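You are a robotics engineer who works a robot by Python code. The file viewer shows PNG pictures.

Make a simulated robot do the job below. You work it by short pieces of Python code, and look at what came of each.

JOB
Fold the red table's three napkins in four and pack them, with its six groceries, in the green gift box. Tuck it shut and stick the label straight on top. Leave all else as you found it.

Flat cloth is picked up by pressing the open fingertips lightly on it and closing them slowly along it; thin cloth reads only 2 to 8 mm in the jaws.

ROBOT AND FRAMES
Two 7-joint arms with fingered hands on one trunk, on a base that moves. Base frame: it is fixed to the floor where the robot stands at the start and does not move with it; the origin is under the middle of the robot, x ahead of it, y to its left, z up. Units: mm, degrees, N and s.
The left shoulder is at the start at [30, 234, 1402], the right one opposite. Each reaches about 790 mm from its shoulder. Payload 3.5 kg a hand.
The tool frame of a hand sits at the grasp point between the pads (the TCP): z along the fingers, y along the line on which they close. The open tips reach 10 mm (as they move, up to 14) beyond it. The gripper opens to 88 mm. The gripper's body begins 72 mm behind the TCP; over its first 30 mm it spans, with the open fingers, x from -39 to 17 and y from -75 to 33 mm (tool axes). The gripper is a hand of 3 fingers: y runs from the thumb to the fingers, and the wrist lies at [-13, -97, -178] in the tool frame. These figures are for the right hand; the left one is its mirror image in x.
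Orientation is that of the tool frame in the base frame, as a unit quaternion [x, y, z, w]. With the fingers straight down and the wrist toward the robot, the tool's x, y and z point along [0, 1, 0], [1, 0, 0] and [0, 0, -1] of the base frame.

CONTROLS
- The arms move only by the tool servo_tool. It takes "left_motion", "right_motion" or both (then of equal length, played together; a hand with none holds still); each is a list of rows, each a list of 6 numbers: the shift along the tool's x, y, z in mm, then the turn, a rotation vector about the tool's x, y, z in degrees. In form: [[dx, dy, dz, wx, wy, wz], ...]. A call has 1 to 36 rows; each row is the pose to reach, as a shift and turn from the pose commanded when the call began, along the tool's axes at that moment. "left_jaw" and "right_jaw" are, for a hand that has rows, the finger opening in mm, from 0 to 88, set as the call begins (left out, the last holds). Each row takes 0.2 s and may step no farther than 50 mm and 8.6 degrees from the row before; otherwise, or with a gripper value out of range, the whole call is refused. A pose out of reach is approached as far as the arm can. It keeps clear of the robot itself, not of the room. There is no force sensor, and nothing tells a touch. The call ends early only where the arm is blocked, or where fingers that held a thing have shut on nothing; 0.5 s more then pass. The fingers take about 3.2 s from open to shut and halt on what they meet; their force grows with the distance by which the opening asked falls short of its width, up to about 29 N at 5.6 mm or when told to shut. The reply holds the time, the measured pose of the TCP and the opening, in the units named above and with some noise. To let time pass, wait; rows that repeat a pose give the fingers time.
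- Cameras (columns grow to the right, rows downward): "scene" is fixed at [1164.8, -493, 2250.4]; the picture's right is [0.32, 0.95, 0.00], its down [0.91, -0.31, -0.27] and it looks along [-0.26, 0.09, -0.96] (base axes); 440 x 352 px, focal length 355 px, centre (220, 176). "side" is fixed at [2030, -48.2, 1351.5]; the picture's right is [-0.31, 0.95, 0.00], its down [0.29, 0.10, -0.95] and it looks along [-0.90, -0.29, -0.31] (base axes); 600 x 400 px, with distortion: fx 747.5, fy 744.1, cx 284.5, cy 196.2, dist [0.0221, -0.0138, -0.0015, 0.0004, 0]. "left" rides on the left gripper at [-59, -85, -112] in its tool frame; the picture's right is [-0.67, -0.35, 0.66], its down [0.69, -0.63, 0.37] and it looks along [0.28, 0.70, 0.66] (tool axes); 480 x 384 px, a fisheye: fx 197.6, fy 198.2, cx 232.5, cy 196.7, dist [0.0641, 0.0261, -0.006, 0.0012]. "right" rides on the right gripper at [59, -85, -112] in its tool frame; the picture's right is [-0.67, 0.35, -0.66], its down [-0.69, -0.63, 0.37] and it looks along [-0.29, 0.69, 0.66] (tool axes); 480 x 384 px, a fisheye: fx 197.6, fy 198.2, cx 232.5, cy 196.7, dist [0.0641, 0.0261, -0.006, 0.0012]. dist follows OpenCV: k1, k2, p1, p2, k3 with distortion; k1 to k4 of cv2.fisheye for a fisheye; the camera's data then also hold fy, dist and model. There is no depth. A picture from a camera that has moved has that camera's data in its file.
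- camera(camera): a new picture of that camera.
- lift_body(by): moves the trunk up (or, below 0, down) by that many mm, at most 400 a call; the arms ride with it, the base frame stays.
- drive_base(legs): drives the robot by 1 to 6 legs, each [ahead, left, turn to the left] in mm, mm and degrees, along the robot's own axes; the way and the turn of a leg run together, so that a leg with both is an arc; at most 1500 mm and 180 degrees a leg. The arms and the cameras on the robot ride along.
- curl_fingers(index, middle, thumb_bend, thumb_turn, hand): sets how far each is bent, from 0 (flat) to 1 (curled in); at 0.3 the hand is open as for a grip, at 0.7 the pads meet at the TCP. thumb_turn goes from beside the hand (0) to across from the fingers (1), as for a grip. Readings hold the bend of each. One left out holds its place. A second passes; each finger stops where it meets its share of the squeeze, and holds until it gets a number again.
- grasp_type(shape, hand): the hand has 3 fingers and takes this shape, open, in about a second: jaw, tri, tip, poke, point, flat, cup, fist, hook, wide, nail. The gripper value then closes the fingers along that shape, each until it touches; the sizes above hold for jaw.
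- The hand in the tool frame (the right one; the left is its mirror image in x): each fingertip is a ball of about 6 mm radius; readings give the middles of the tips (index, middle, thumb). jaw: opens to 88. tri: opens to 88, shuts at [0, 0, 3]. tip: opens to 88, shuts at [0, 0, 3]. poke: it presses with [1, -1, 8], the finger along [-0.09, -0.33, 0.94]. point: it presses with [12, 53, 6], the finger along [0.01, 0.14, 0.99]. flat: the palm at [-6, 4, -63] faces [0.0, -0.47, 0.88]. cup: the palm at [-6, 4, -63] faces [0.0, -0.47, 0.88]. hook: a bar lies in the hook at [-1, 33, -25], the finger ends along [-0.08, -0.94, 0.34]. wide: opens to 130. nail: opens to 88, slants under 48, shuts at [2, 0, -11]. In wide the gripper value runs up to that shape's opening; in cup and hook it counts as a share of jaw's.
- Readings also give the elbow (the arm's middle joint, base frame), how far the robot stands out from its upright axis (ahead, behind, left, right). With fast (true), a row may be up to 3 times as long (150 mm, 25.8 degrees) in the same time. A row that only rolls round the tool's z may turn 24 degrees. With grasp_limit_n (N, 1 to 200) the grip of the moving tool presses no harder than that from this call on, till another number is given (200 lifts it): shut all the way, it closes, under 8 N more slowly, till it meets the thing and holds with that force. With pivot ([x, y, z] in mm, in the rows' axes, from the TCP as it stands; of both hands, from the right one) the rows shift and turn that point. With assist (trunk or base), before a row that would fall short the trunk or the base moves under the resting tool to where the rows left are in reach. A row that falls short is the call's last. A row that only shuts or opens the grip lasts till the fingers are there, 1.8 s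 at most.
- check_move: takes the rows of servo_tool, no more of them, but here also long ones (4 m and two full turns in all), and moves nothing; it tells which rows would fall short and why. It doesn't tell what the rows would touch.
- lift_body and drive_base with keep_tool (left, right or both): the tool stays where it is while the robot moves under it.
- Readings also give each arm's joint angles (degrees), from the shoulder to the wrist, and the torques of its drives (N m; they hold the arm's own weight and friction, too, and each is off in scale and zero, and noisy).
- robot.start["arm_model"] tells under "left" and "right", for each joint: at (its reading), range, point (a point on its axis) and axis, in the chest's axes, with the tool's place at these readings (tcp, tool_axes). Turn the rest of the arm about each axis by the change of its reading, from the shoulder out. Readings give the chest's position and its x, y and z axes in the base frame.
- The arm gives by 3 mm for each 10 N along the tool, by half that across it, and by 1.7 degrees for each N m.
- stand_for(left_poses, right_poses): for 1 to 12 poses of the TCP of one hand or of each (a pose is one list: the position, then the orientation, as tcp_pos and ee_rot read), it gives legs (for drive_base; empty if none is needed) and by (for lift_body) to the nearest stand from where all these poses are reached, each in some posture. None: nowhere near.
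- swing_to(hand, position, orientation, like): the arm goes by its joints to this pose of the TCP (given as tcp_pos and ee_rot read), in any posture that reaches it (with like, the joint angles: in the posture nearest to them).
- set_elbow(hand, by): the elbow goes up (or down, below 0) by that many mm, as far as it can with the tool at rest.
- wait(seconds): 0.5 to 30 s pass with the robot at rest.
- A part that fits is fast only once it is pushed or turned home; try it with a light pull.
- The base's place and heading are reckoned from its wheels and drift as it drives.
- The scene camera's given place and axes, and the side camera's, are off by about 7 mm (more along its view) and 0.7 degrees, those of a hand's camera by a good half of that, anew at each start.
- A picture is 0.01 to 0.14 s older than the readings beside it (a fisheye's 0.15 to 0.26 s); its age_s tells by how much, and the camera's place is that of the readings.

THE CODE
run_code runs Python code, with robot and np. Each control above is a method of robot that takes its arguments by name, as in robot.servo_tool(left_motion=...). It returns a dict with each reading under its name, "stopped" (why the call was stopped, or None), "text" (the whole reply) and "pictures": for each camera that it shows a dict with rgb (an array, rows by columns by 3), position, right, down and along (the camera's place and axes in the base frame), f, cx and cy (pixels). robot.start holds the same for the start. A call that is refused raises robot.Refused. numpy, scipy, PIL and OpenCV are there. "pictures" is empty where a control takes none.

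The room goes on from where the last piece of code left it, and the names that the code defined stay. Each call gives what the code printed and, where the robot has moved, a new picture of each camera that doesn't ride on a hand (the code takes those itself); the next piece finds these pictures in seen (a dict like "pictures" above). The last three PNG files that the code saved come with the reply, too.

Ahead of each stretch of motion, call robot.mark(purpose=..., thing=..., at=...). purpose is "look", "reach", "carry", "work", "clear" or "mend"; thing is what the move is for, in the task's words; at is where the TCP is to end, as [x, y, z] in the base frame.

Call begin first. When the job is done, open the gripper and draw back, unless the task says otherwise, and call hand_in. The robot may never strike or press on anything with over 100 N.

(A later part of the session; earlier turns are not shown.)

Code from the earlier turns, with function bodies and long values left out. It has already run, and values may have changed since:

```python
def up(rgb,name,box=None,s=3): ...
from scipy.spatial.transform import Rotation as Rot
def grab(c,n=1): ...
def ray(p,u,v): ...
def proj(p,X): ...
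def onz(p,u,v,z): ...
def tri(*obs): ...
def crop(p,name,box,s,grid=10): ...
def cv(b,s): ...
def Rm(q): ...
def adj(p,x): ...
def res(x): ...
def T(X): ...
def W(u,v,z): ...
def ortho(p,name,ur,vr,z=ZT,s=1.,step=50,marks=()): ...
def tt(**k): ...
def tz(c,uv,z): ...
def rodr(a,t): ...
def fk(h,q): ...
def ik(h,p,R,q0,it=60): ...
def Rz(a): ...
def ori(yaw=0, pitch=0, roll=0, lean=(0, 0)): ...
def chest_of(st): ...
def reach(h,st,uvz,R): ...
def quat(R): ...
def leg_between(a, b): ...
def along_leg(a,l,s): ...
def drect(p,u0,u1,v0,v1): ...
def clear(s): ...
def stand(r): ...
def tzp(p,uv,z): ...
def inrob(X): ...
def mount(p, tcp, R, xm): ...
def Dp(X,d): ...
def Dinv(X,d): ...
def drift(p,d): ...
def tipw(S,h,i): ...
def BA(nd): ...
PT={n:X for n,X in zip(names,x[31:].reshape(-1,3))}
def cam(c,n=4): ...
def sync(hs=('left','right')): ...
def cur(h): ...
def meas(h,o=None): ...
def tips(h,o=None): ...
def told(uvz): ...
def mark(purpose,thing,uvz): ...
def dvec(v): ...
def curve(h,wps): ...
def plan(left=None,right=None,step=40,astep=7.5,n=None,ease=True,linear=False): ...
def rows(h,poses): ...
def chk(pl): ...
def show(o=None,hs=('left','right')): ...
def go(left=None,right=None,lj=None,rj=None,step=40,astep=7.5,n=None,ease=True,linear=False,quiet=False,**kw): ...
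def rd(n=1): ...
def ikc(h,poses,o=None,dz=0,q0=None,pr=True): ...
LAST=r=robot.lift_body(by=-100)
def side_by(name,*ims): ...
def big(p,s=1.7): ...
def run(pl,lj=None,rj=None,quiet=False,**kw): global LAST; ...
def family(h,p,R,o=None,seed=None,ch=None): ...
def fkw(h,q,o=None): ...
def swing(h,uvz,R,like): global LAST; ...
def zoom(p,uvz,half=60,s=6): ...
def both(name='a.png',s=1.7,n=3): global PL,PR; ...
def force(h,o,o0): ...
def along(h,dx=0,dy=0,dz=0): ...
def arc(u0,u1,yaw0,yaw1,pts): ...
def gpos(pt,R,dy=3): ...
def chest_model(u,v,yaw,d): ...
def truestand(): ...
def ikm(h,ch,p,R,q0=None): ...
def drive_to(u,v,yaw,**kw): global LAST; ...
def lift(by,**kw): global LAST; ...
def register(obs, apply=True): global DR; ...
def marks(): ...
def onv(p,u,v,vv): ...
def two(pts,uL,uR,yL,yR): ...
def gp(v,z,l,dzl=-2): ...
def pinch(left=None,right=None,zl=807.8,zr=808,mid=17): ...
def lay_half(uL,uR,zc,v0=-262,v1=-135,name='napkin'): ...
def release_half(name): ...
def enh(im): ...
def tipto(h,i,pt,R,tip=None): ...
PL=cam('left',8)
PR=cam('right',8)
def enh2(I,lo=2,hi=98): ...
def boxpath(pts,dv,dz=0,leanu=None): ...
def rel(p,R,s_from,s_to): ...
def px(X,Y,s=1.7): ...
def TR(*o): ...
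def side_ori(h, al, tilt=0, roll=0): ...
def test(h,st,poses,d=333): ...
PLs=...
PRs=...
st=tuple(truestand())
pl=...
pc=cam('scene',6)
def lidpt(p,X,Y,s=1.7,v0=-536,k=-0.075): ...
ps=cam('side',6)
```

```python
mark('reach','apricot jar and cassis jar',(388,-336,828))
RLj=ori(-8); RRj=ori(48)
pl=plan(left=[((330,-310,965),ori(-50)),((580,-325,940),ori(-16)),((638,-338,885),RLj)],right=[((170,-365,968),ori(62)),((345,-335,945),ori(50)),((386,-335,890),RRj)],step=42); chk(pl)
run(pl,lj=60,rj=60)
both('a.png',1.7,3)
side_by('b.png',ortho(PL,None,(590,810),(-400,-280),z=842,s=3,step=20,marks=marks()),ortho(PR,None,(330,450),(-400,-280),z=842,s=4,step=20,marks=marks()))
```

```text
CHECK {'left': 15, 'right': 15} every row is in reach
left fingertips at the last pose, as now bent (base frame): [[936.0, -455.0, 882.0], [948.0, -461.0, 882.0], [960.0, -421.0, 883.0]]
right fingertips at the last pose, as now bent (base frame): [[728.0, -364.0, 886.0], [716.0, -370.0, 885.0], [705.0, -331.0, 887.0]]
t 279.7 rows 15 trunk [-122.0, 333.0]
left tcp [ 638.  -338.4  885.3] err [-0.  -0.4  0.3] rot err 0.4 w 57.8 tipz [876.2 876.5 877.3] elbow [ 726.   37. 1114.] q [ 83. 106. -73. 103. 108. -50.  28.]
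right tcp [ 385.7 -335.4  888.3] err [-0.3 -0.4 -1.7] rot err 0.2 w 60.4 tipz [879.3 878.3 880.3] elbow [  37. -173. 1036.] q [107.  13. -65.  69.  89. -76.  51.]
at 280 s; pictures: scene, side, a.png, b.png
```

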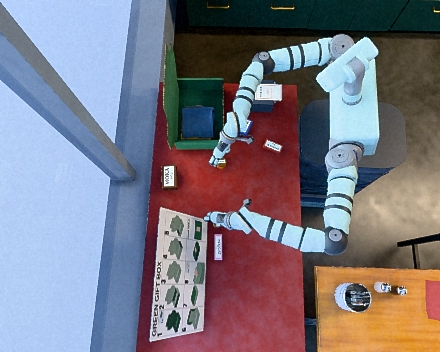

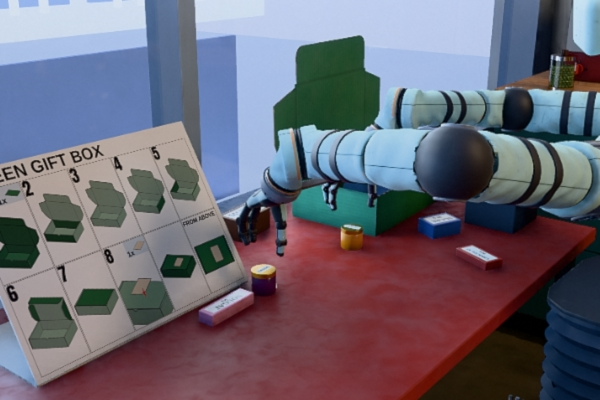

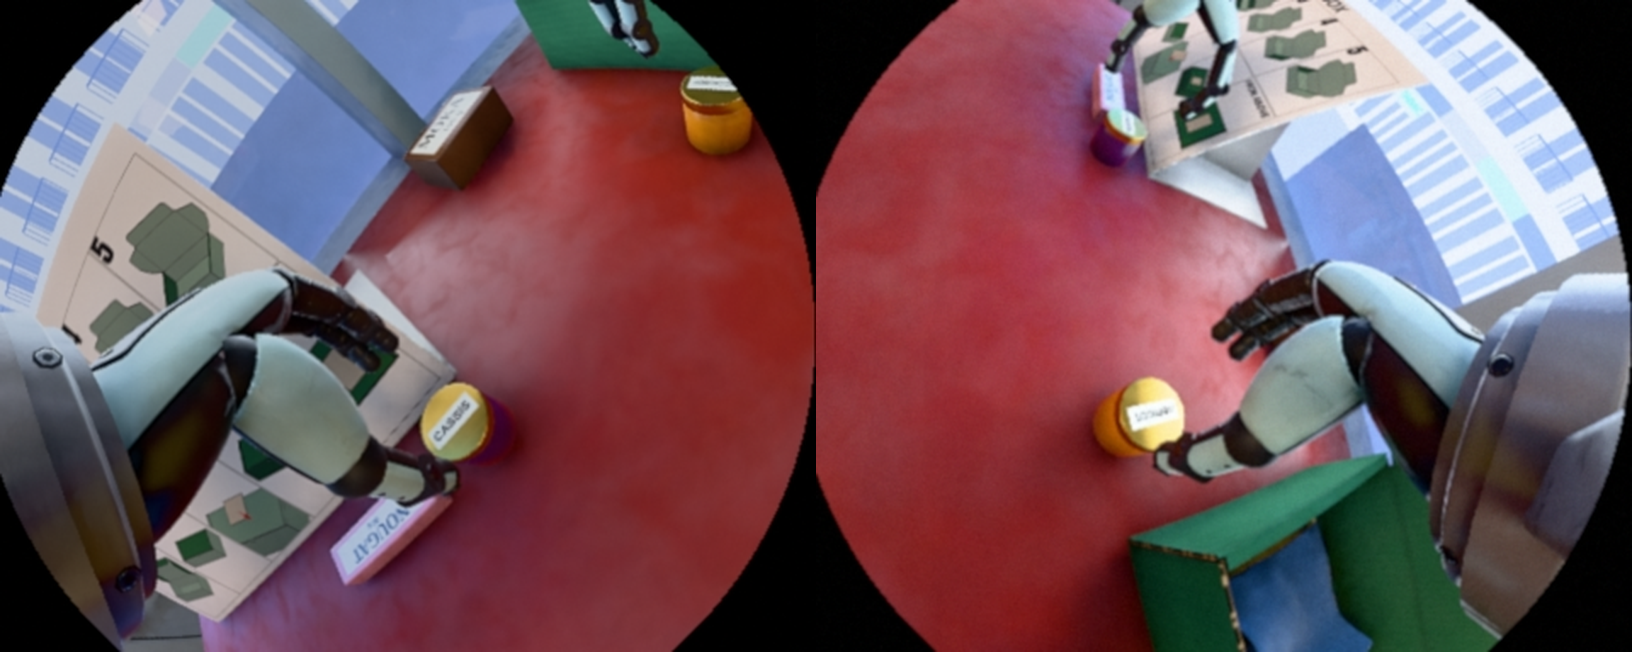

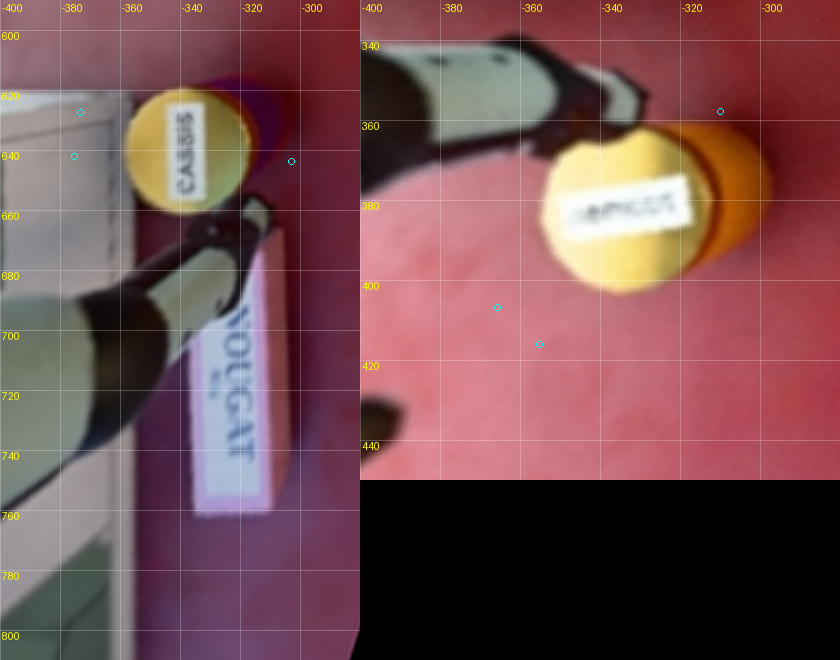

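```python
cj=TR((PL,456,422,1.7),(PR,1127-816,125,1.7)); aj=TR((PL,714,86,1.7),(PR,1153-816,413,1.7)); print(cj,aj)
def OZ(p,X,Y,z,s=1.7): 
    o,d=ray(p,X/s-.5,Y/s-.5); return np.round(T(o+d*(z-o[2])/d[2]),1)
print('moka top',[OZ(PL,*c,844) for c in [(406,155),(440,160),(490,86),(456,91)]],'bottom',[OZ(PL,*c,802) for c in [(460,191),(514,119)]])
print('nougat top',[OZ(PL,*c,823) for c in [(331,549),(346,584)]])
for n in ['boxFFt','boxBFt','boxFFb']: print(n,np.round((proj(PR,PT[n])+.5)*1.7+[816,0]))
```

```text
(array([ 640.5, -339.5,  836.9]), [0.3, 0.3]) (array([ 383.4, -335. ,  838.4]), [0.2, 0.2])
moka top [array([ 501.4, -572.6,  844. ]), array([ 499.5, -510.7,  844. ]), array([ 402.7, -529. ,  844. ]), array([ 407.4, -580.6,  844. ])] bottom [array([ 502.6, -516.6,  802. ]), array([ 403.8, -523. ,  802. ])]
nougat top [array([ 780.9, -346.9,  823. ]), array([ 779.9, -318.1,  823. ])]
boxFFt [1222.  550.]
boxBFt [1388.  447.]
boxFFb [1129.  532.]
at 280 s; pictures: none, as the robot has not moved
```

```python
gl=np.array([640.5,-339.5,824.])-dvec(RLj@[1.5,0,0]); gr=np.array([383.4,-335,824.])-dvec(RRj@[-1.5,0,0])
go(left=[(gl+[0,0,25],RLj),(gl,RLj)],right=[(gr+[0,0,25],RRj),(gr,RRj)],step=25,lj=56,rj=56)
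go(left=[(gl,RLj)],right=[(gr,RRj)],n=1,lj=0,rj=0,grasp_limit_n=8)
print(LAST['left_fingertips'],LAST['right_fingertips'])
both('a.png',1.7,2)
```

```text
t 281.6 rows 4 trunk [-122.0, 333.0]
left tcp [ 639.2 -339.4  824. ] err [ 0.2 -0.1  0. ] rot err 0.4 w 55.5 tipz [814.9 814.9 815.9] elbow [ 727.   24. 1098.] q [ 77. 103. -76. 102.  99. -39.  29.]
right tcp [ 384.3 -334.3  823.3] err [-0.1 -0.4 -0.7] rot err 0.2 w 55.9 tipz [814.6 814.7 814.7] elbow [  34. -171.  998.] q [100.  12. -68.  69.  81. -70.  50.]
t 283.3 rows 1 trunk [-122.0, 333.0]
left tcp [ 639.2 -339.4  824. ] err [ 0.2 -0.1  0. ] rot err 0.4 w 34.2 tipz [815.3 814.4 816. ] elbow [ 727.   24. 1098.] q [ 77. 103. -76. 102.  99. -39.  29.]
right tcp [ 384.4 -334.2  823.4] err [-0.  -0.3 -0.6] rot err 0.3 w 31.9 tipz [813.5 813.8 813.5] elbow [  34. -171.  998.] q [100.  12. -68.  69.  81. -70.  50.]
[[-4.4, 22.1, 2.7], [9.2, 22.2, 3.6], [0.3, -24.7, 2.0]] [[5.2, 21.9, 3.9], [-9.8, 21.1, 3.6], [0.0, -25.8, 3.9]]
at 283 s; pictures: scene, side, a.png
```

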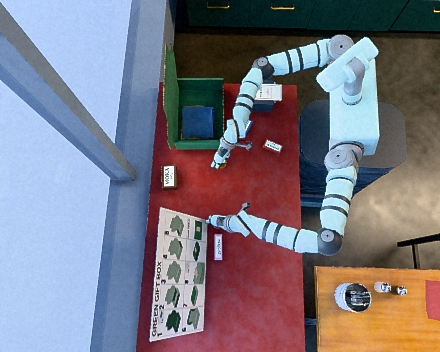

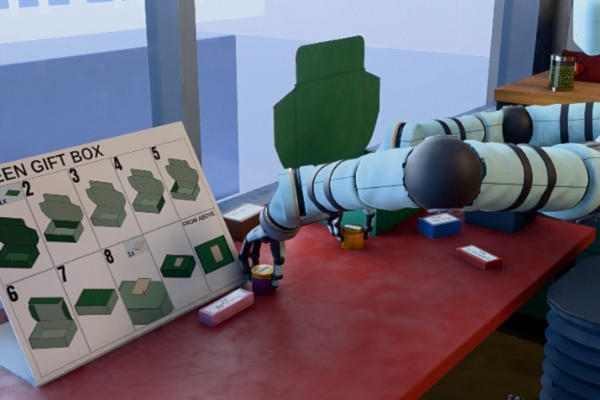

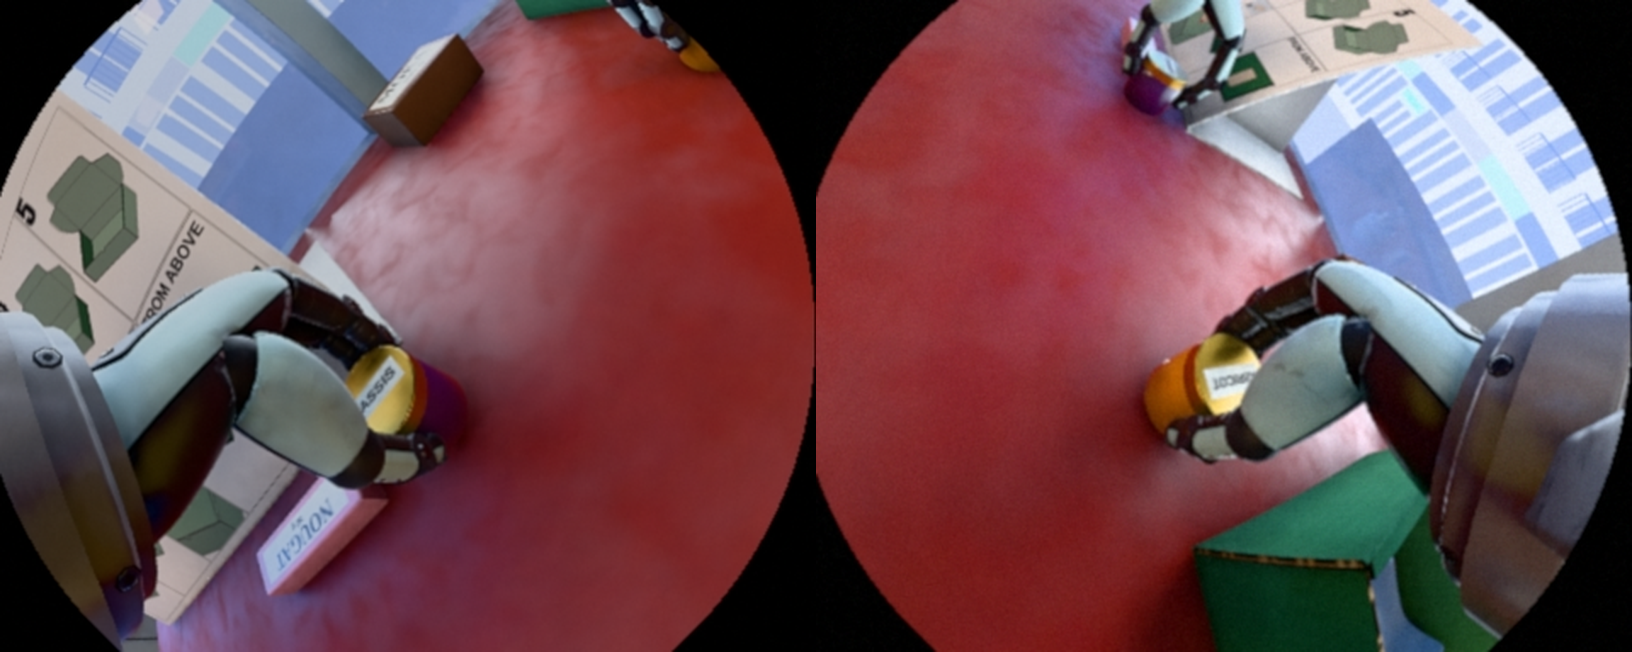

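```python
mark('carry','apricot jar',(88,-484,828))
Ra=ori(75)
pl=plan(left=[(gl+[0,2,40],RLj),((610,-335,915),ori(-14)),((540,-345,935),ori(-25)),((470,-355,940),ori(-35)),((440,-358,940),ori(-40))],right=[(gr+[0,2,45],RRj),((350,-345,935),ori(54)),((190,-430,945),ori(68)),((94,-478,915),Ra),((88,-482,868),Ra)],step=38); chk(pl)
run(pl)
both('a.png',1.7,2)
```

```text
CHECK {'left': 14, 'right': 14} every row is in reach
left fingertips at the last pose, as now bent (base frame): [[736.0, -395.0, 937.0], [743.0, -407.0, 937.0], [779.0, -376.0, 938.0]]
right fingertips at the last pose, as now bent (base frame): [[405.0, -390.0, 864.0], [396.0, -401.0, 864.0], [364.0, -367.0, 865.0]]
t 287.2 rows 14 trunk [-122.0, 333.0]
left tcp [ 440.5 -357.9  939.8] err [ 0.5  0.1 -0.2] rot err 0.3 w 32.7 tipz [931.1 930.1 931.1] elbow [ 687.  -59. 1103.] q [ 97.  86. -68. 104. 118. -65.  22.]
right tcp [  87.4 -484.4  867.5] err [-0.6 -2.4 -0.5] rot err 0.3 w 32.7 tipz [857.9 858.5 857.7] elbow [  -3. -179. 1052.] q [106.  21. -52.   6. 132. -96. -45.]
at 287 s; pictures: scene, side, a.png
```

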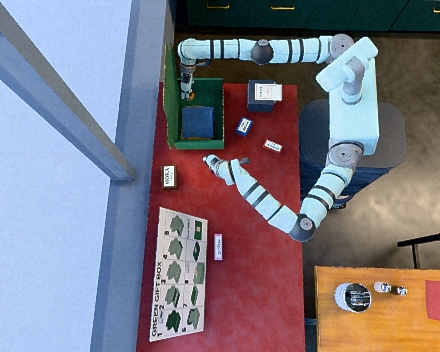

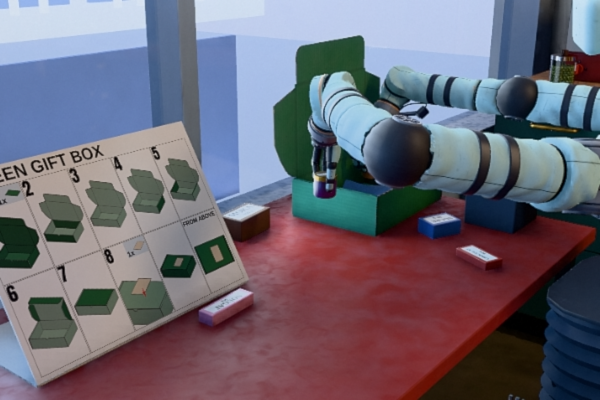

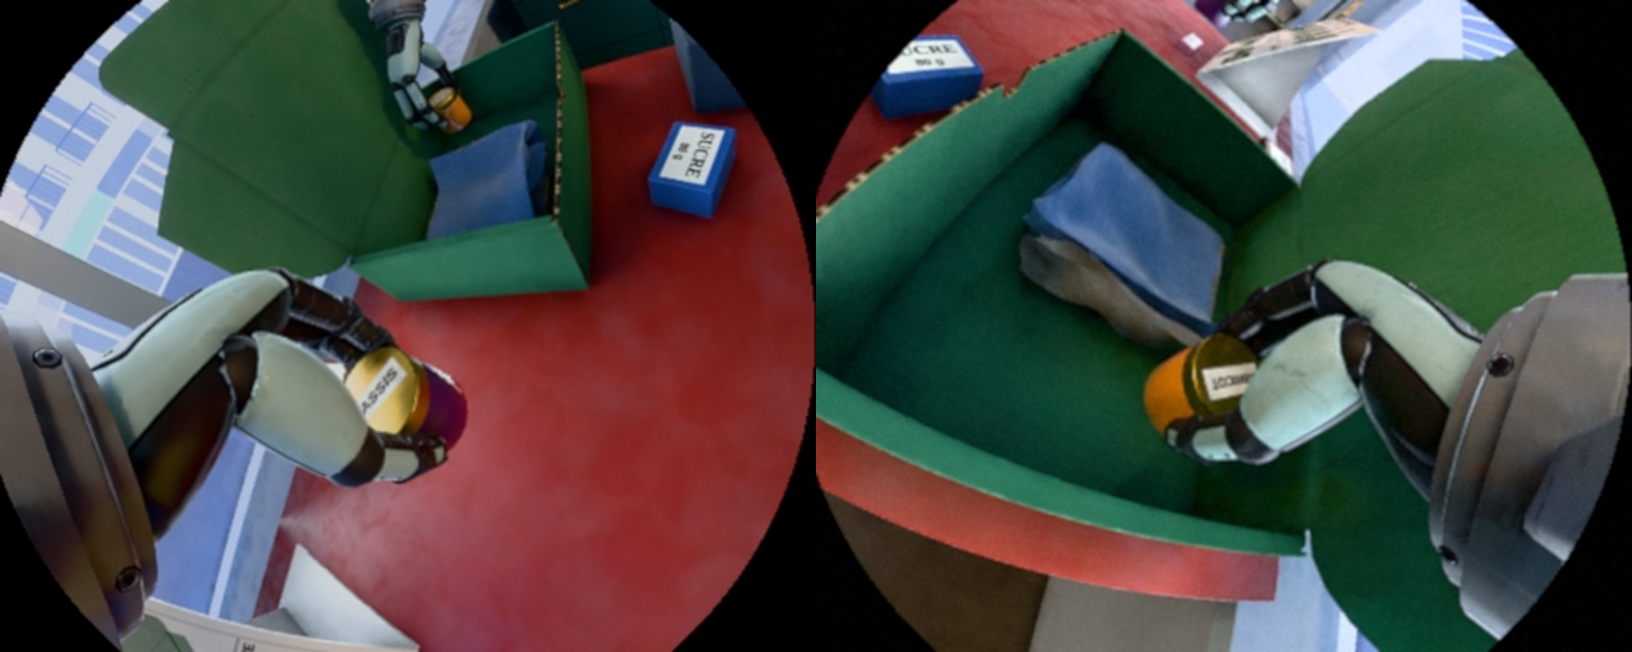

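```python
LID1=(PL,PR)
print(TR((PL,158,232,1.7),(PR,1428-816,58,1.7)),TR((PL,172,138,1.7),(PR,1490-816,60,1.7)),TR((PL,350,262,1.7),(PR,1299-816,186,1.7)),TR((PL,556,220,1.7),(PR,1122-816,30,1.7)))
Ra=ori(72,lean=(3,0))
go(right=[((88,-481,840),Ra),((88,-481,826.8),Ra)],step=18)
o0=LAST
mark('clear','apricot jar',(120,-400,940))
go(right=[((88,-481,826.8),Ra)],n=1,rj=54)
both('a.png',1.7,1)
```

```text
(array([ 382.8, -526.5, 1051.2]), [0.3, 0.3]) (array([ 311.3, -531.4, 1078.9]), [0.8, 0.8]) (array([ 317.3, -530. ,  884.8]), [0.2, 0.2]) (array([ 310.7, -325.9,  884.2]), [0.2, 0.2])
t 288.6 rows 4 trunk [-122.0, 333.0]
right tcp [  87.5 -480.1  826.5] err [-0.5  0.9 -0.3] rot err 0.2 w 32.7 tipz [817.  818.4 817.8] elbow [ -86. -171.  999.] q [ 93.  33. -53.  40. 123. -81. -34.]
t 290.0 rows 1 trunk [-122.0, 333.0]
right tcp [  87.4 -480.2  826.5] err [-0.6  0.8 -0.3] rot err 0.2 w 54.0 tipz [817.1 817.6 816.9] elbow [ -86. -171.  999.] q [ 93.  33. -53.  40. 123. -81. -34.]
at 290 s; pictures: scene, side, a.png
```

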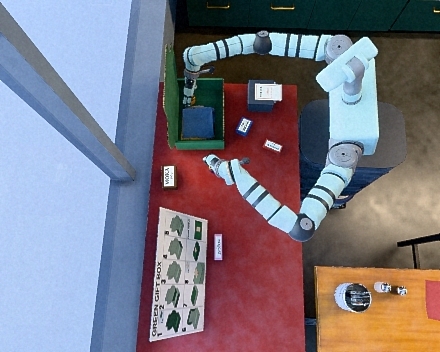

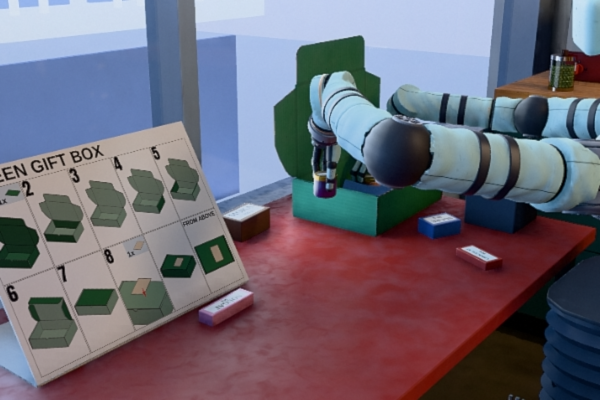

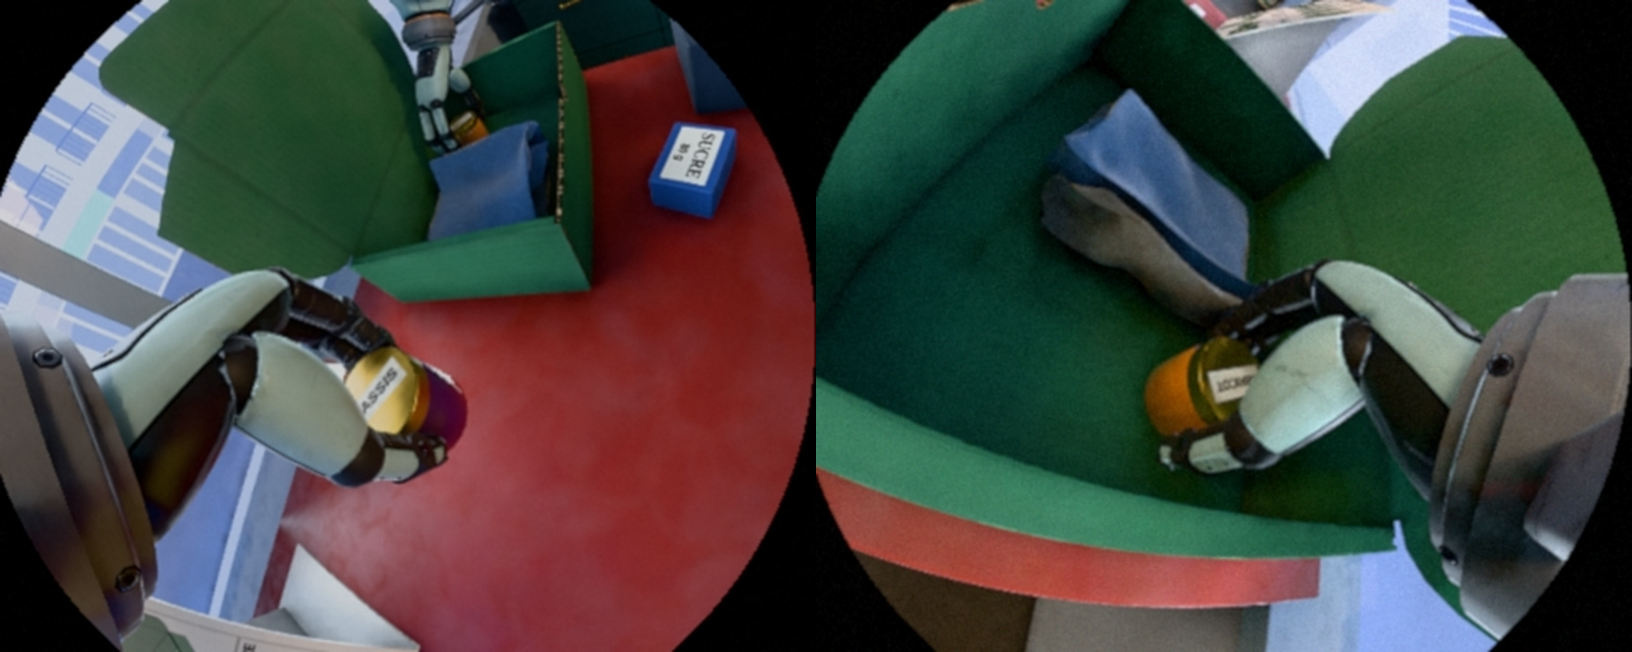

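```python
sc=np.array([OZ(PL,*c,831) for c in [(676,122),(737,127),(712,190),(649,178)]]); print(sc,sc.mean(0))
Rs=ori(66); Rc_=ori(-60,lean=(4,0))
mark('carry','cassis jar',(92,-432,828))
pl=plan(left=[((438,-358,942),ori(-41)),((410,-365,945),ori(-44)),((300,-400,945),ori(-52)),((150,-428,935),ori(-59,lean=(3,0))),((96,-432,900),Rc_),((92,-432,865),Rc_)],
        right=[((88,-479,870),Ra),((92,-440,935),ori(70,lean=(2,0))),((110,-330,950),ori(68)),((180,-255,925),Rs),((212,-239,890),Rs),((215,-238,872),Rs)],step=40); chk(pl)
print(np.round([np.linalg.norm(a[0]-b[0]) for a,b in zip(pl['left'],pl['right'])]))
```

```text
[[ 173.5 -245.4  831. ]
 [ 191.2 -199.8  831. ]
 [ 253.2 -229.1  831. ]
 [ 234.1 -273.3  831. ]] [ 213.  -236.9  831. ]
CHECK {'left': 14, 'right': 14} every row is in reach
left fingertips at the last pose, as now bent (base frame): [[383.0, -334.0, 863.0], [386.0, -348.0, 864.0], [430.0, -331.0, 861.0]]
right fingertips at the last pose, as now bent (base frame): [[615.0, -216.0, 868.0], [606.0, -227.0, 867.0], [564.0, -173.0, 868.0]]
[384. 371. 344. 312. 266. 223. 190. 164. 153. 163. 188. 221. 229. 230.]
at 290 s; pictures: scene, side
```

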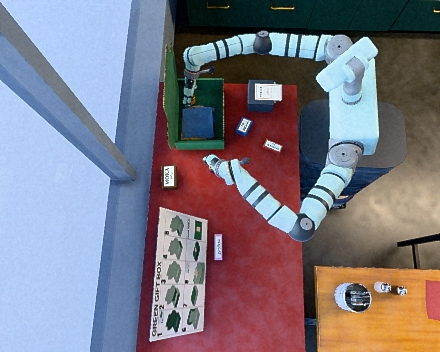

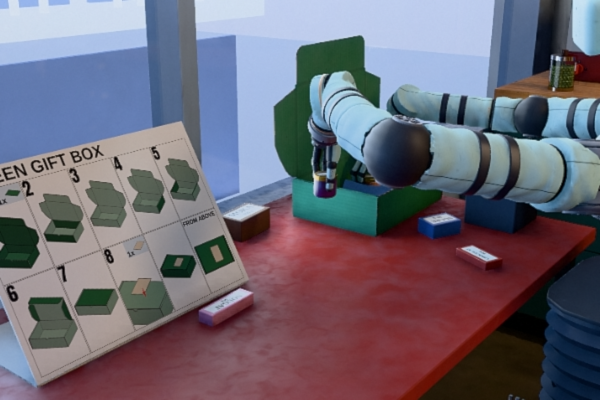

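```python
k=4
run({h:pl[h][:k] for h in pl},quiet=True)
run({h:pl[h][k:] for h in pl},rj=84)
both('a.png',1.7,2)
ortho(PR,'b.png',(150,280),(-300,-170),z=831,s=4,step=20,marks=marks())
```

```text
t 295.2 rows 10 trunk [-122.0, 333.0]
left tcp [  92.  -431.6  865.4] err [-0.   0.4  0.4] rot err 0.3 w 32.3 tipz [857.1 856.1 855.6] elbow [ 405. -195. 1045.] q [106.  23. -74.  55. 105. -59.  12.]
right tcp [ 214.9 -238.2  871.6] err [-0.1 -0.2 -0.4] rot err 0.3 w 80.9 tipz [862.9 861.6 863.3] elbow [-158. -148. 1028.] q [ 94.  49. -64. 116.  96. -71.  41.]
at 295 s; pictures: scene, side, a.png, b.png
```

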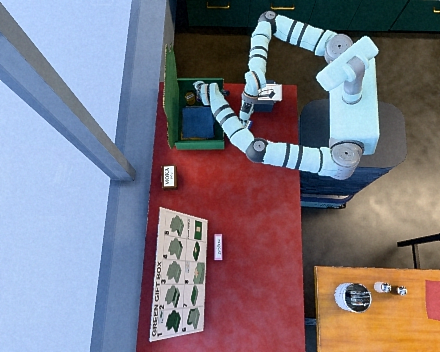

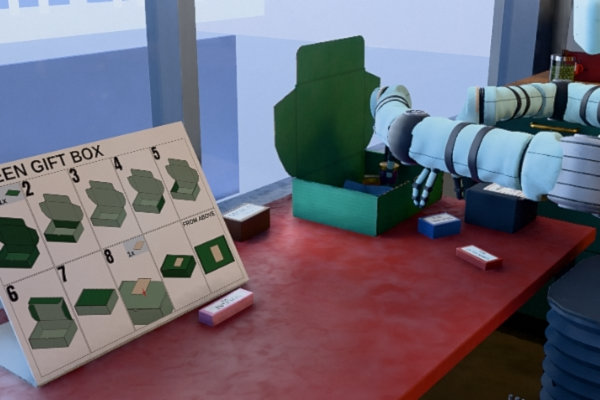

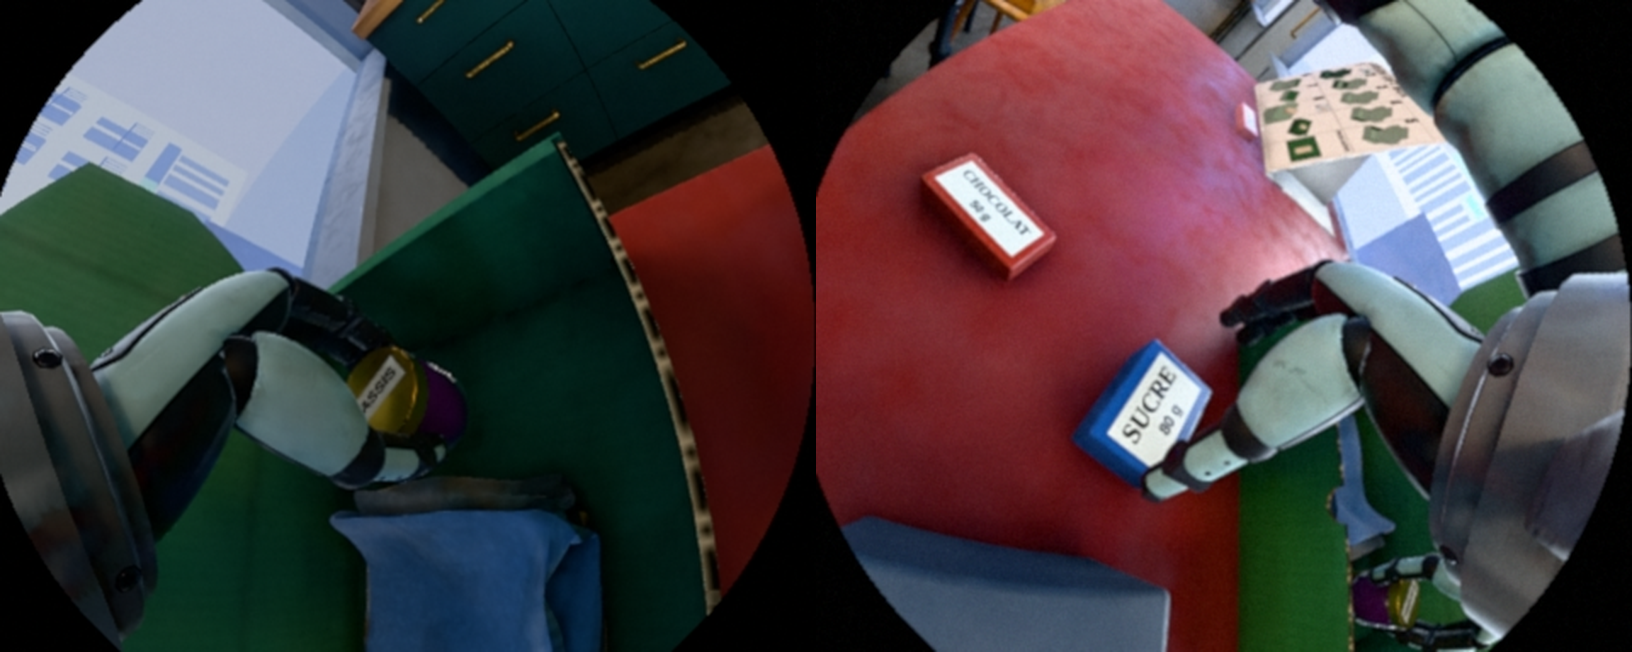

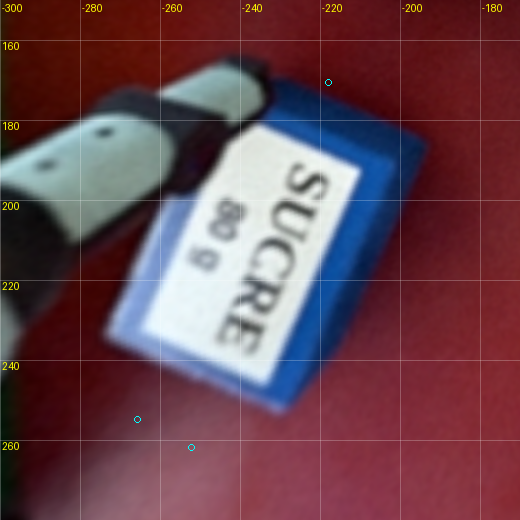

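```python
ch=np.array([OZ(PR,X-816,Y,817) for X,Y in [(922,176),(972,152),(1056,235),(1010,270)]]); print(ch,ch.mean(0))
gs=np.array([212.5,-238,820.])-dvec(Rs@[-1.5,0,0])
go(left=[((92,-432,840),Rc_),((92,-432,827.3),Rc_)],right=[(gs+[0,0,18],Rs),(gs,Rs)],step=20,rj=82)
mark('reach','sugar',gs)
go(left=[((92,-432,827.3),Rc_)],right=[(gs,Rs)],n=1,lj=52,rj=0,grasp_limit_n=6)
print(LAST['right_fingertips'])
both('a.png',1.7,2)
```

```text
[[ 295.3  -69.2  817. ]
 [ 330.6  -82.4  817. ]
 [ 301.  -155.1  817. ]
 [ 264.1 -140.1  817. ]] [ 297.75 -111.7   817.  ]
t 296.3 rows 4 trunk [-122.0, 333.0]
left tcp [  92.8 -432.2  827.6] err [ 0.8 -0.2  0.3] rot err 0.3 w 32.7 tipz [819.3 818.3 819.2] elbow [ 404. -195. 1024.] q [102.  22. -75.  55. 102. -56.  10.]
right tcp [ 212.4 -237.4  819.4] err [-0.7 -0.8 -0.6] rot err 0.1 w 77.9 tipz [810.5 810.6 810.9] elbow [-161. -143.  992.] q [ 87.  47. -67. 116.  88. -68.  39.]
t 297.7 rows 1 trunk [-122.0, 333.0]
left tcp [  92.7 -431.7  827.1] err [ 0.7  0.3 -0.2] rot err 0.3 w 50.9 tipz [817.5 818.6 818. ] elbow [ 405. -194. 1023.] q [102.  22. -75.  55. 102. -56.  10.]
right tcp [ 212.2 -237.3  819.5] err [-0.9 -0.7 -0.5] rot err 0.1 w 68.0 tipz [809.8 810.1 810.6] elbow [-162. -143.  992.] q [ 87.  47. -67. 116.  88. -68.  39.]
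[[5.4, 38.5, 3.7], [-9.9, 39.2, 3.4], [-0.4, -38.9, 2.9]]
at 298 s; pictures: scene, side, a.png
```

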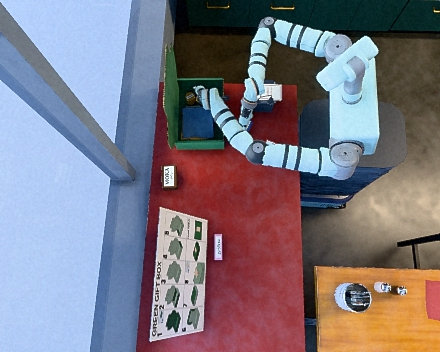

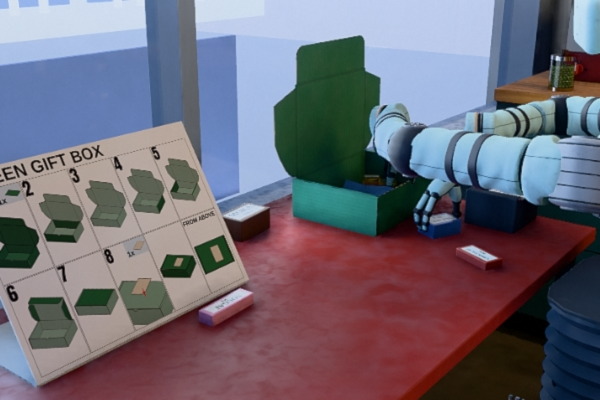

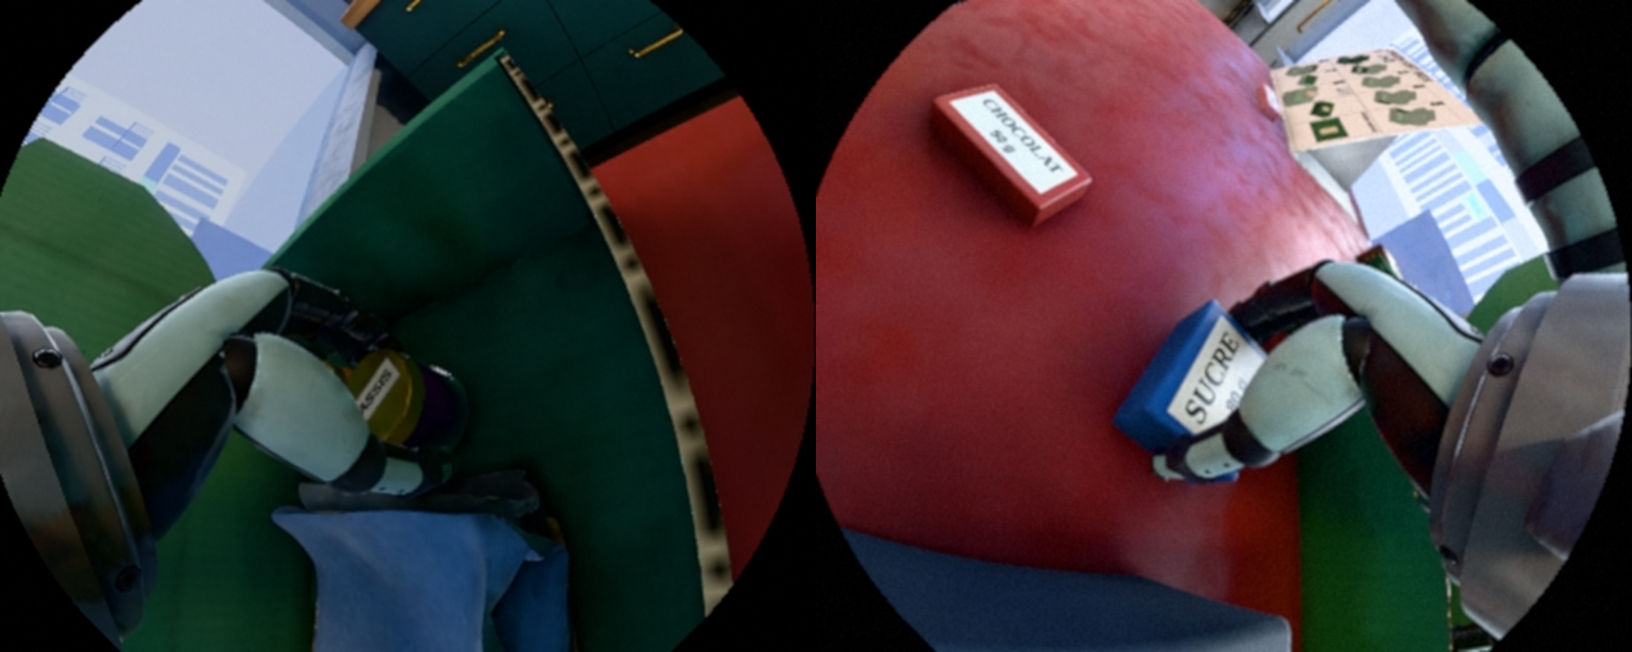

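```python
mark('carry','sugar',(86,-378,823))
Rm=ori(3,8); Rsp=ori(91,-3)
pl=plan(left=[((93,-431,870),Rc_),((125,-428,930),ori(-56,lean=(3,0))),((290,-432,945),ori(-35,3)),((420,-480,930),ori(-8,6)),((450,-535,905),Rm),((452,-544,888),Rm)],
        right=[(gs+[0,2,12],Rs),(gs+[-2,4,45],Rs),((195,-240,915),ori(70)),((130,-320,935),ori(82)),((90,-374,915),Rsp),((86,-378,872),Rsp)],step=36); chk(pl)
print(np.round([np.linalg.norm(a[0]-b[0]) for a,b in zip(pl['left'],pl['right'])]))
print(np.round([np.r_[a[0],b[0]] for a,b in zip(pl['left'],pl['right'])]))
```

```text
CHECK {'left': 16, 'right': 16} every row is in reach
left fingertips at the last pose, as now bent (base frame): [[689.0, -595.0, 889.0], [702.0, -600.0, 889.0], [713.0, -537.0, 881.0]]
right fingertips at the last pose, as now bent (base frame): [[457.0, -291.0, 865.0], [452.0, -304.0, 866.0], [382.0, -270.0, 871.0]]
[231. 234. 228. 218. 206. 200. 202. 214. 232. 260. 295. 330. 368. 395.
 401. 402.]
[[  92. -432.  848.  213. -236.  825.]
 [  95. -430.  883.  213. -234.  837.]
 [ 113. -428.  920.  212. -233.  856.]
 [ 136. -428.  933.  210. -233.  871.]
 [ 168. -428.  938.  208. -233.  884.]
 [ 206. -429.  942.  205. -235.  896.]
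 [ 247. -430.  944.  201. -237.  906.]
 [ 285. -432.  945.  196. -240.  914.]
 [ 321. -436.  944.  187. -248.  921.]
 [ 358. -447.  941.  170. -268.  928.]
 [ 393. -462.  936.  151. -293.  933.]
 [ 419. -479.  930.  131. -319.  935.]
 [ 439. -509.  919.  107. -351.  929.]
 [ 450. -535.  905.   90. -374.  915.]
 [ 452. -543.  894.   87. -377.  890.]
 [ 452. -544.  888.   86. -378.  872.]]
at 298 s; pictures: scene, side
```

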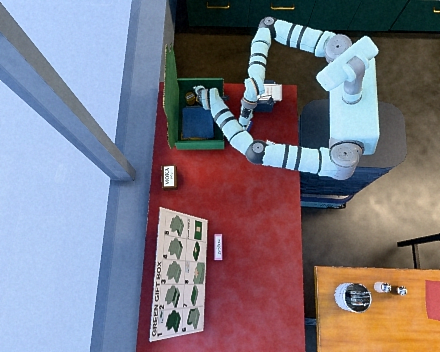

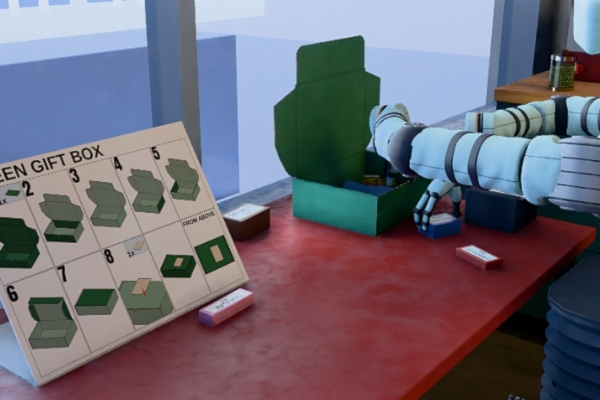

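```python
pl=plan(left=[((93,-431,870),Rc_),((125,-428,930),ori(-56,lean=(3,0))),((290,-425,945),ori(-35,3)),((430,-458,930),ori(-8,6)),((453,-528,905),Rm),((453,-544,886),Rm)],
        right=[(gs+[0,2,12],Rs),(gs+[-2,4,45],Rs),((195,-240,915),ori(70)),((130,-320,935),ori(82)),((90,-374,915),Rsp),((86,-378,872),Rsp)],step=36); chk(pl)
k=4
run({h:pl[h][:k] for h in pl},quiet=True)
run({h:pl[h][k:] for h in pl},lj=80)
both('a.png',1.7,3)
side_by('b.png',ortho(PL,None,(380,530),(-610,-480),z=844,s=4,step=20,marks=marks()),ortho(PR,None,(10,170),(-520,-310),z=820,s=3.5,step=20,marks=marks()))
```

```text
CHECK {'left': 17, 'right': 17} every row is in reach
left fingertips at the last pose, as now bent (base frame): [[690.0, -595.0, 887.0], [703.0, -601.0, 887.0], [714.0, -537.0, 879.0]]
right fingertips at the last pose, as now bent (base frame): [[457.0, -291.0, 865.0], [452.0, -304.0, 866.0], [382.0, -270.0, 871.0]]
t 302.7 rows 13 trunk [-122.0, 333.0]
Traceback (most recent call last):
  File "code126", line 5, in <module>
    run({h:pl[h][k:] for h in pl},lj=80)
    ~~~^^^^^^^^^^^^^^^^^^^^^^^^^^^^^^^^^
  File "code17", line 16, in run
    if not quiet: print('t',r['time_s'],'rows',N,'trunk',r['trunk travel left (down, up)']); show(hs=list(pl))
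                                                                                             ~~~~^^^^^^^^^^^^^
  File "code14", line 73, in show
    p,R=meas(h,o); pc,Rc=cur(h)
        ~~~~^^^^^
  File "code14", line 30, in meas
    o=o or LAST; return T(Dp(o[h+'_tcp_pos'],DR)),Rz(DR[2])@Rm(o[h+'_ee_rot'])
                                                            ~~^^^^^^^^^^^^^^^^
TypeError: 'numpy.ndarray' object is not callable
at 303 s; pictures: scene, side
```

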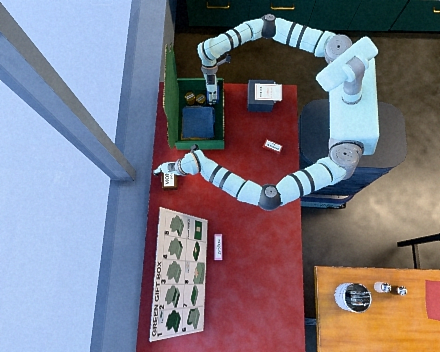

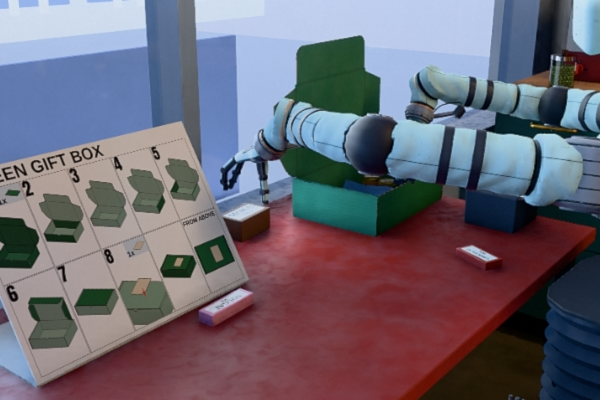

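```python
Rmo=Rm
def Rm(q): return Rot.from_quat(q).as_matrix()
show()
both('a.png',1.7,3)
side_by('b.png',ortho(PL,None,(380,530),(-610,-480),z=844,s=4,step=20,marks=marks()),ortho(PR,None,(10,170),(-520,-310),z=820,s=3.5,step=20,marks=marks()))
import types
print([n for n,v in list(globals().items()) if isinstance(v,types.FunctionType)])
```

```text
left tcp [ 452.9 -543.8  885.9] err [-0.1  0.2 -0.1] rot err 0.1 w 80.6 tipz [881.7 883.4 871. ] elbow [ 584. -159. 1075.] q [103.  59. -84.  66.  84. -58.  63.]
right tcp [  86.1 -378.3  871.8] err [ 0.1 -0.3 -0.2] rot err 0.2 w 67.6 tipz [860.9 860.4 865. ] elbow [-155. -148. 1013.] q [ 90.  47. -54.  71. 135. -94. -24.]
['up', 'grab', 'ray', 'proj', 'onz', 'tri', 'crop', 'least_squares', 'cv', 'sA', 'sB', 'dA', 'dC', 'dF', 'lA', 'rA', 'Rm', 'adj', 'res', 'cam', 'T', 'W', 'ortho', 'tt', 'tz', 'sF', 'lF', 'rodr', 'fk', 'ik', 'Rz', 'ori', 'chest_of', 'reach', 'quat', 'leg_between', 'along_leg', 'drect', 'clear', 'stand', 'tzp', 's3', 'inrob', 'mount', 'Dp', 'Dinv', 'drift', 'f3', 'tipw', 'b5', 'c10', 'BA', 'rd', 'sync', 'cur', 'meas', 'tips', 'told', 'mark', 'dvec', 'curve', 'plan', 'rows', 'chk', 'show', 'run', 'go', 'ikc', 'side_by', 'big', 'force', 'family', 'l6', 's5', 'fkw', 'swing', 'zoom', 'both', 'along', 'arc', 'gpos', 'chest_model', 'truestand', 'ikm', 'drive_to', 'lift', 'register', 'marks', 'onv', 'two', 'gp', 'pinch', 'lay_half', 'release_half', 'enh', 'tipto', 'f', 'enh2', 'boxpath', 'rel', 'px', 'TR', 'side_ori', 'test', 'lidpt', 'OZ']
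at 303 s; pictures: a.png, b.png
```

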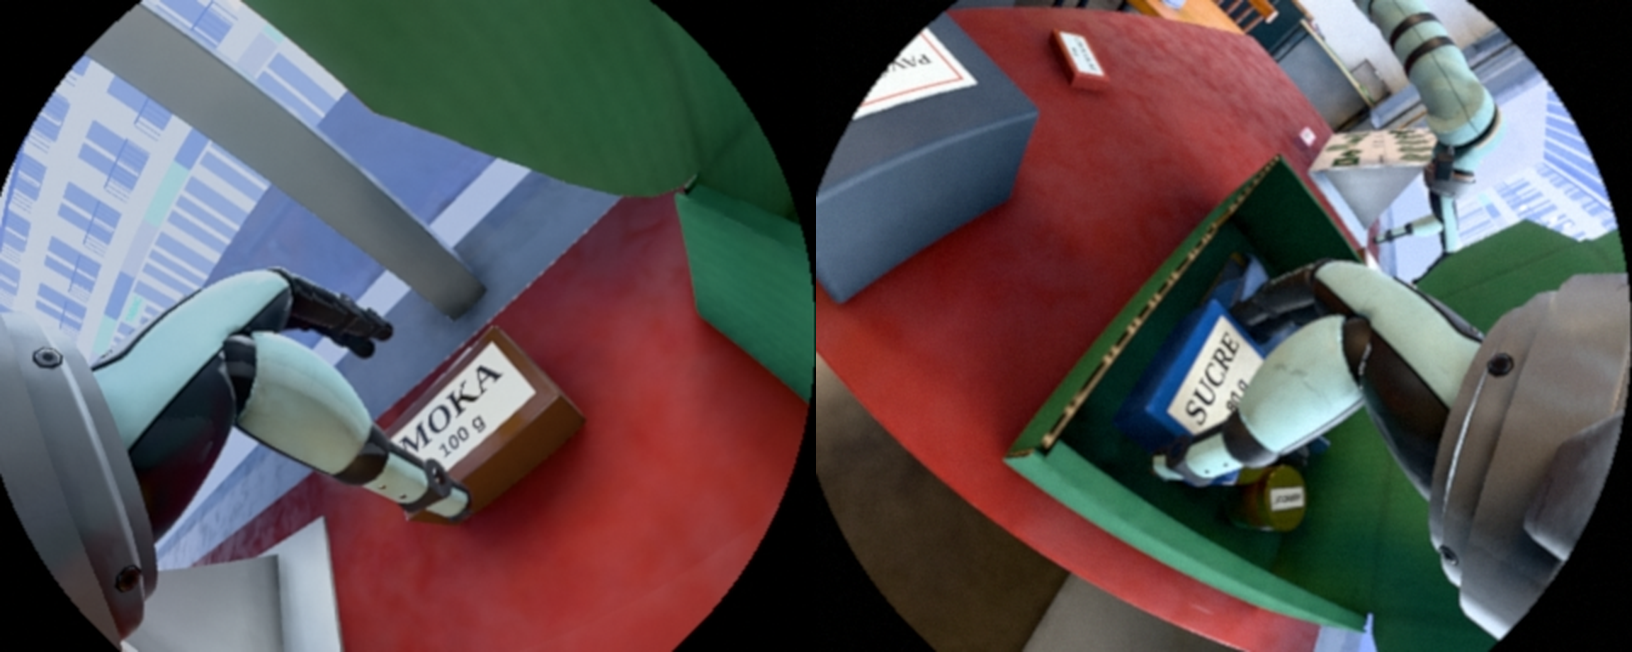

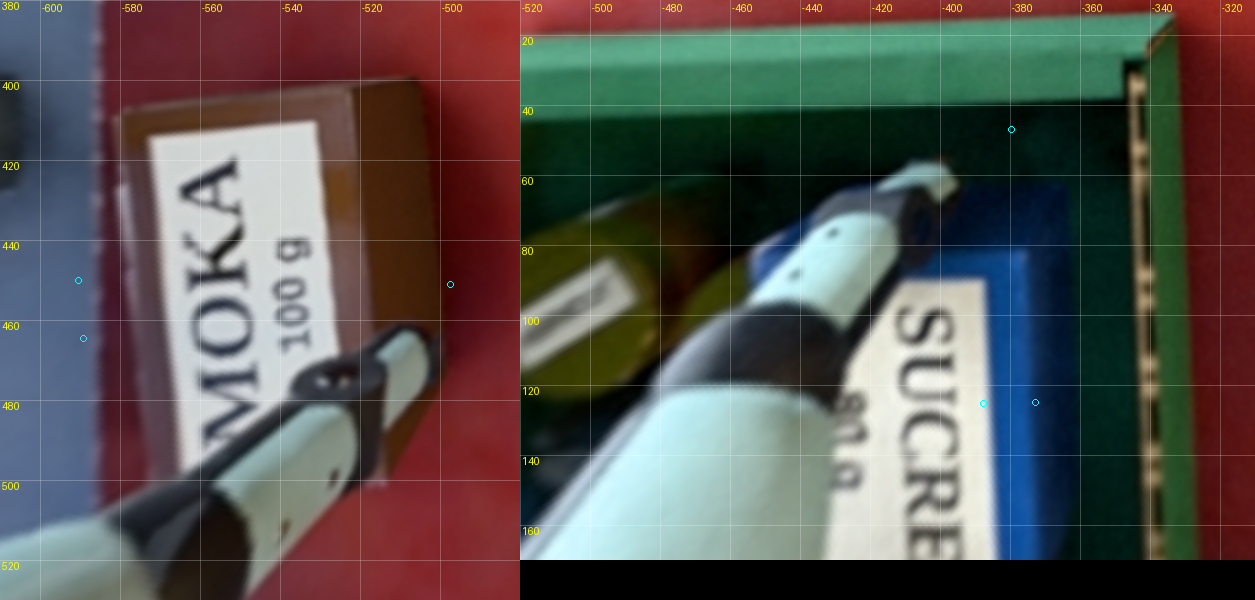

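```python
Rmo=ori(4.5,6); gm=np.array([454,-547.5,828.])-dvec(Rmo@[1.5,0,0]); Rsp=ori(91,-2)
go(left=[(gm+[0,1,22],Rmo),(gm,Rmo)],right=[((85,-378,842),Rsp),((85,-378,823.3),Rsp)],step=20,lj=76)
mark('reach','Moka',gm)
go(left=[(gm,Rmo)],right=[((85,-378,823.3),Rsp)],n=1,lj=0,rj=79,grasp_limit_n=6)
print(LAST['left_fingertips'])
both('a.png',1.7,2)
```

```text
t 304.2 rows 5 trunk [-122.0, 333.0]
left tcp [ 452.3 -547.7  828.8] err [-0.2 -0.1  0.8] rot err 0.3 w 77.5 tipz [824.3 824.6 815.6] elbow [ 571. -168. 1046.] q [ 98.  54. -84.  62.  81. -54.  64.]
right tcp [  84.6 -377.9  823.2] err [-0.4  0.1 -0.1] rot err 0.1 w 67.6 tipz [813.1 812.5 815.6] elbow [-157. -144.  983.] q [ 85.  45. -53.  70. 131. -90. -29.]
t 305.9 rows 1 trunk [-122.0, 333.0]
left tcp [ 452.4 -547.8  828.4] err [-0.1 -0.2  0.4] rot err 0.3 w 54.7 tipz [823.  822.  817.3] elbow [ 571. -168. 1046.] q [ 98.  54. -84.  62.  81. -54.  64.]
right tcp [  84.7 -378.4  822.7] err [-0.3 -0.4 -0.6] rot err 0.2 w 79.4 tipz [811.  812.4 816.3] elbow [-156. -144.  983.] q [ 85.  45. -53.  70. 131. -90. -29.]
[[-4.6, 33.7, 2.9], [8.9, 33.0, 3.8], [-0.6, -35.6, 1.5]]
at 306 s; pictures: scene, side, a.png
```

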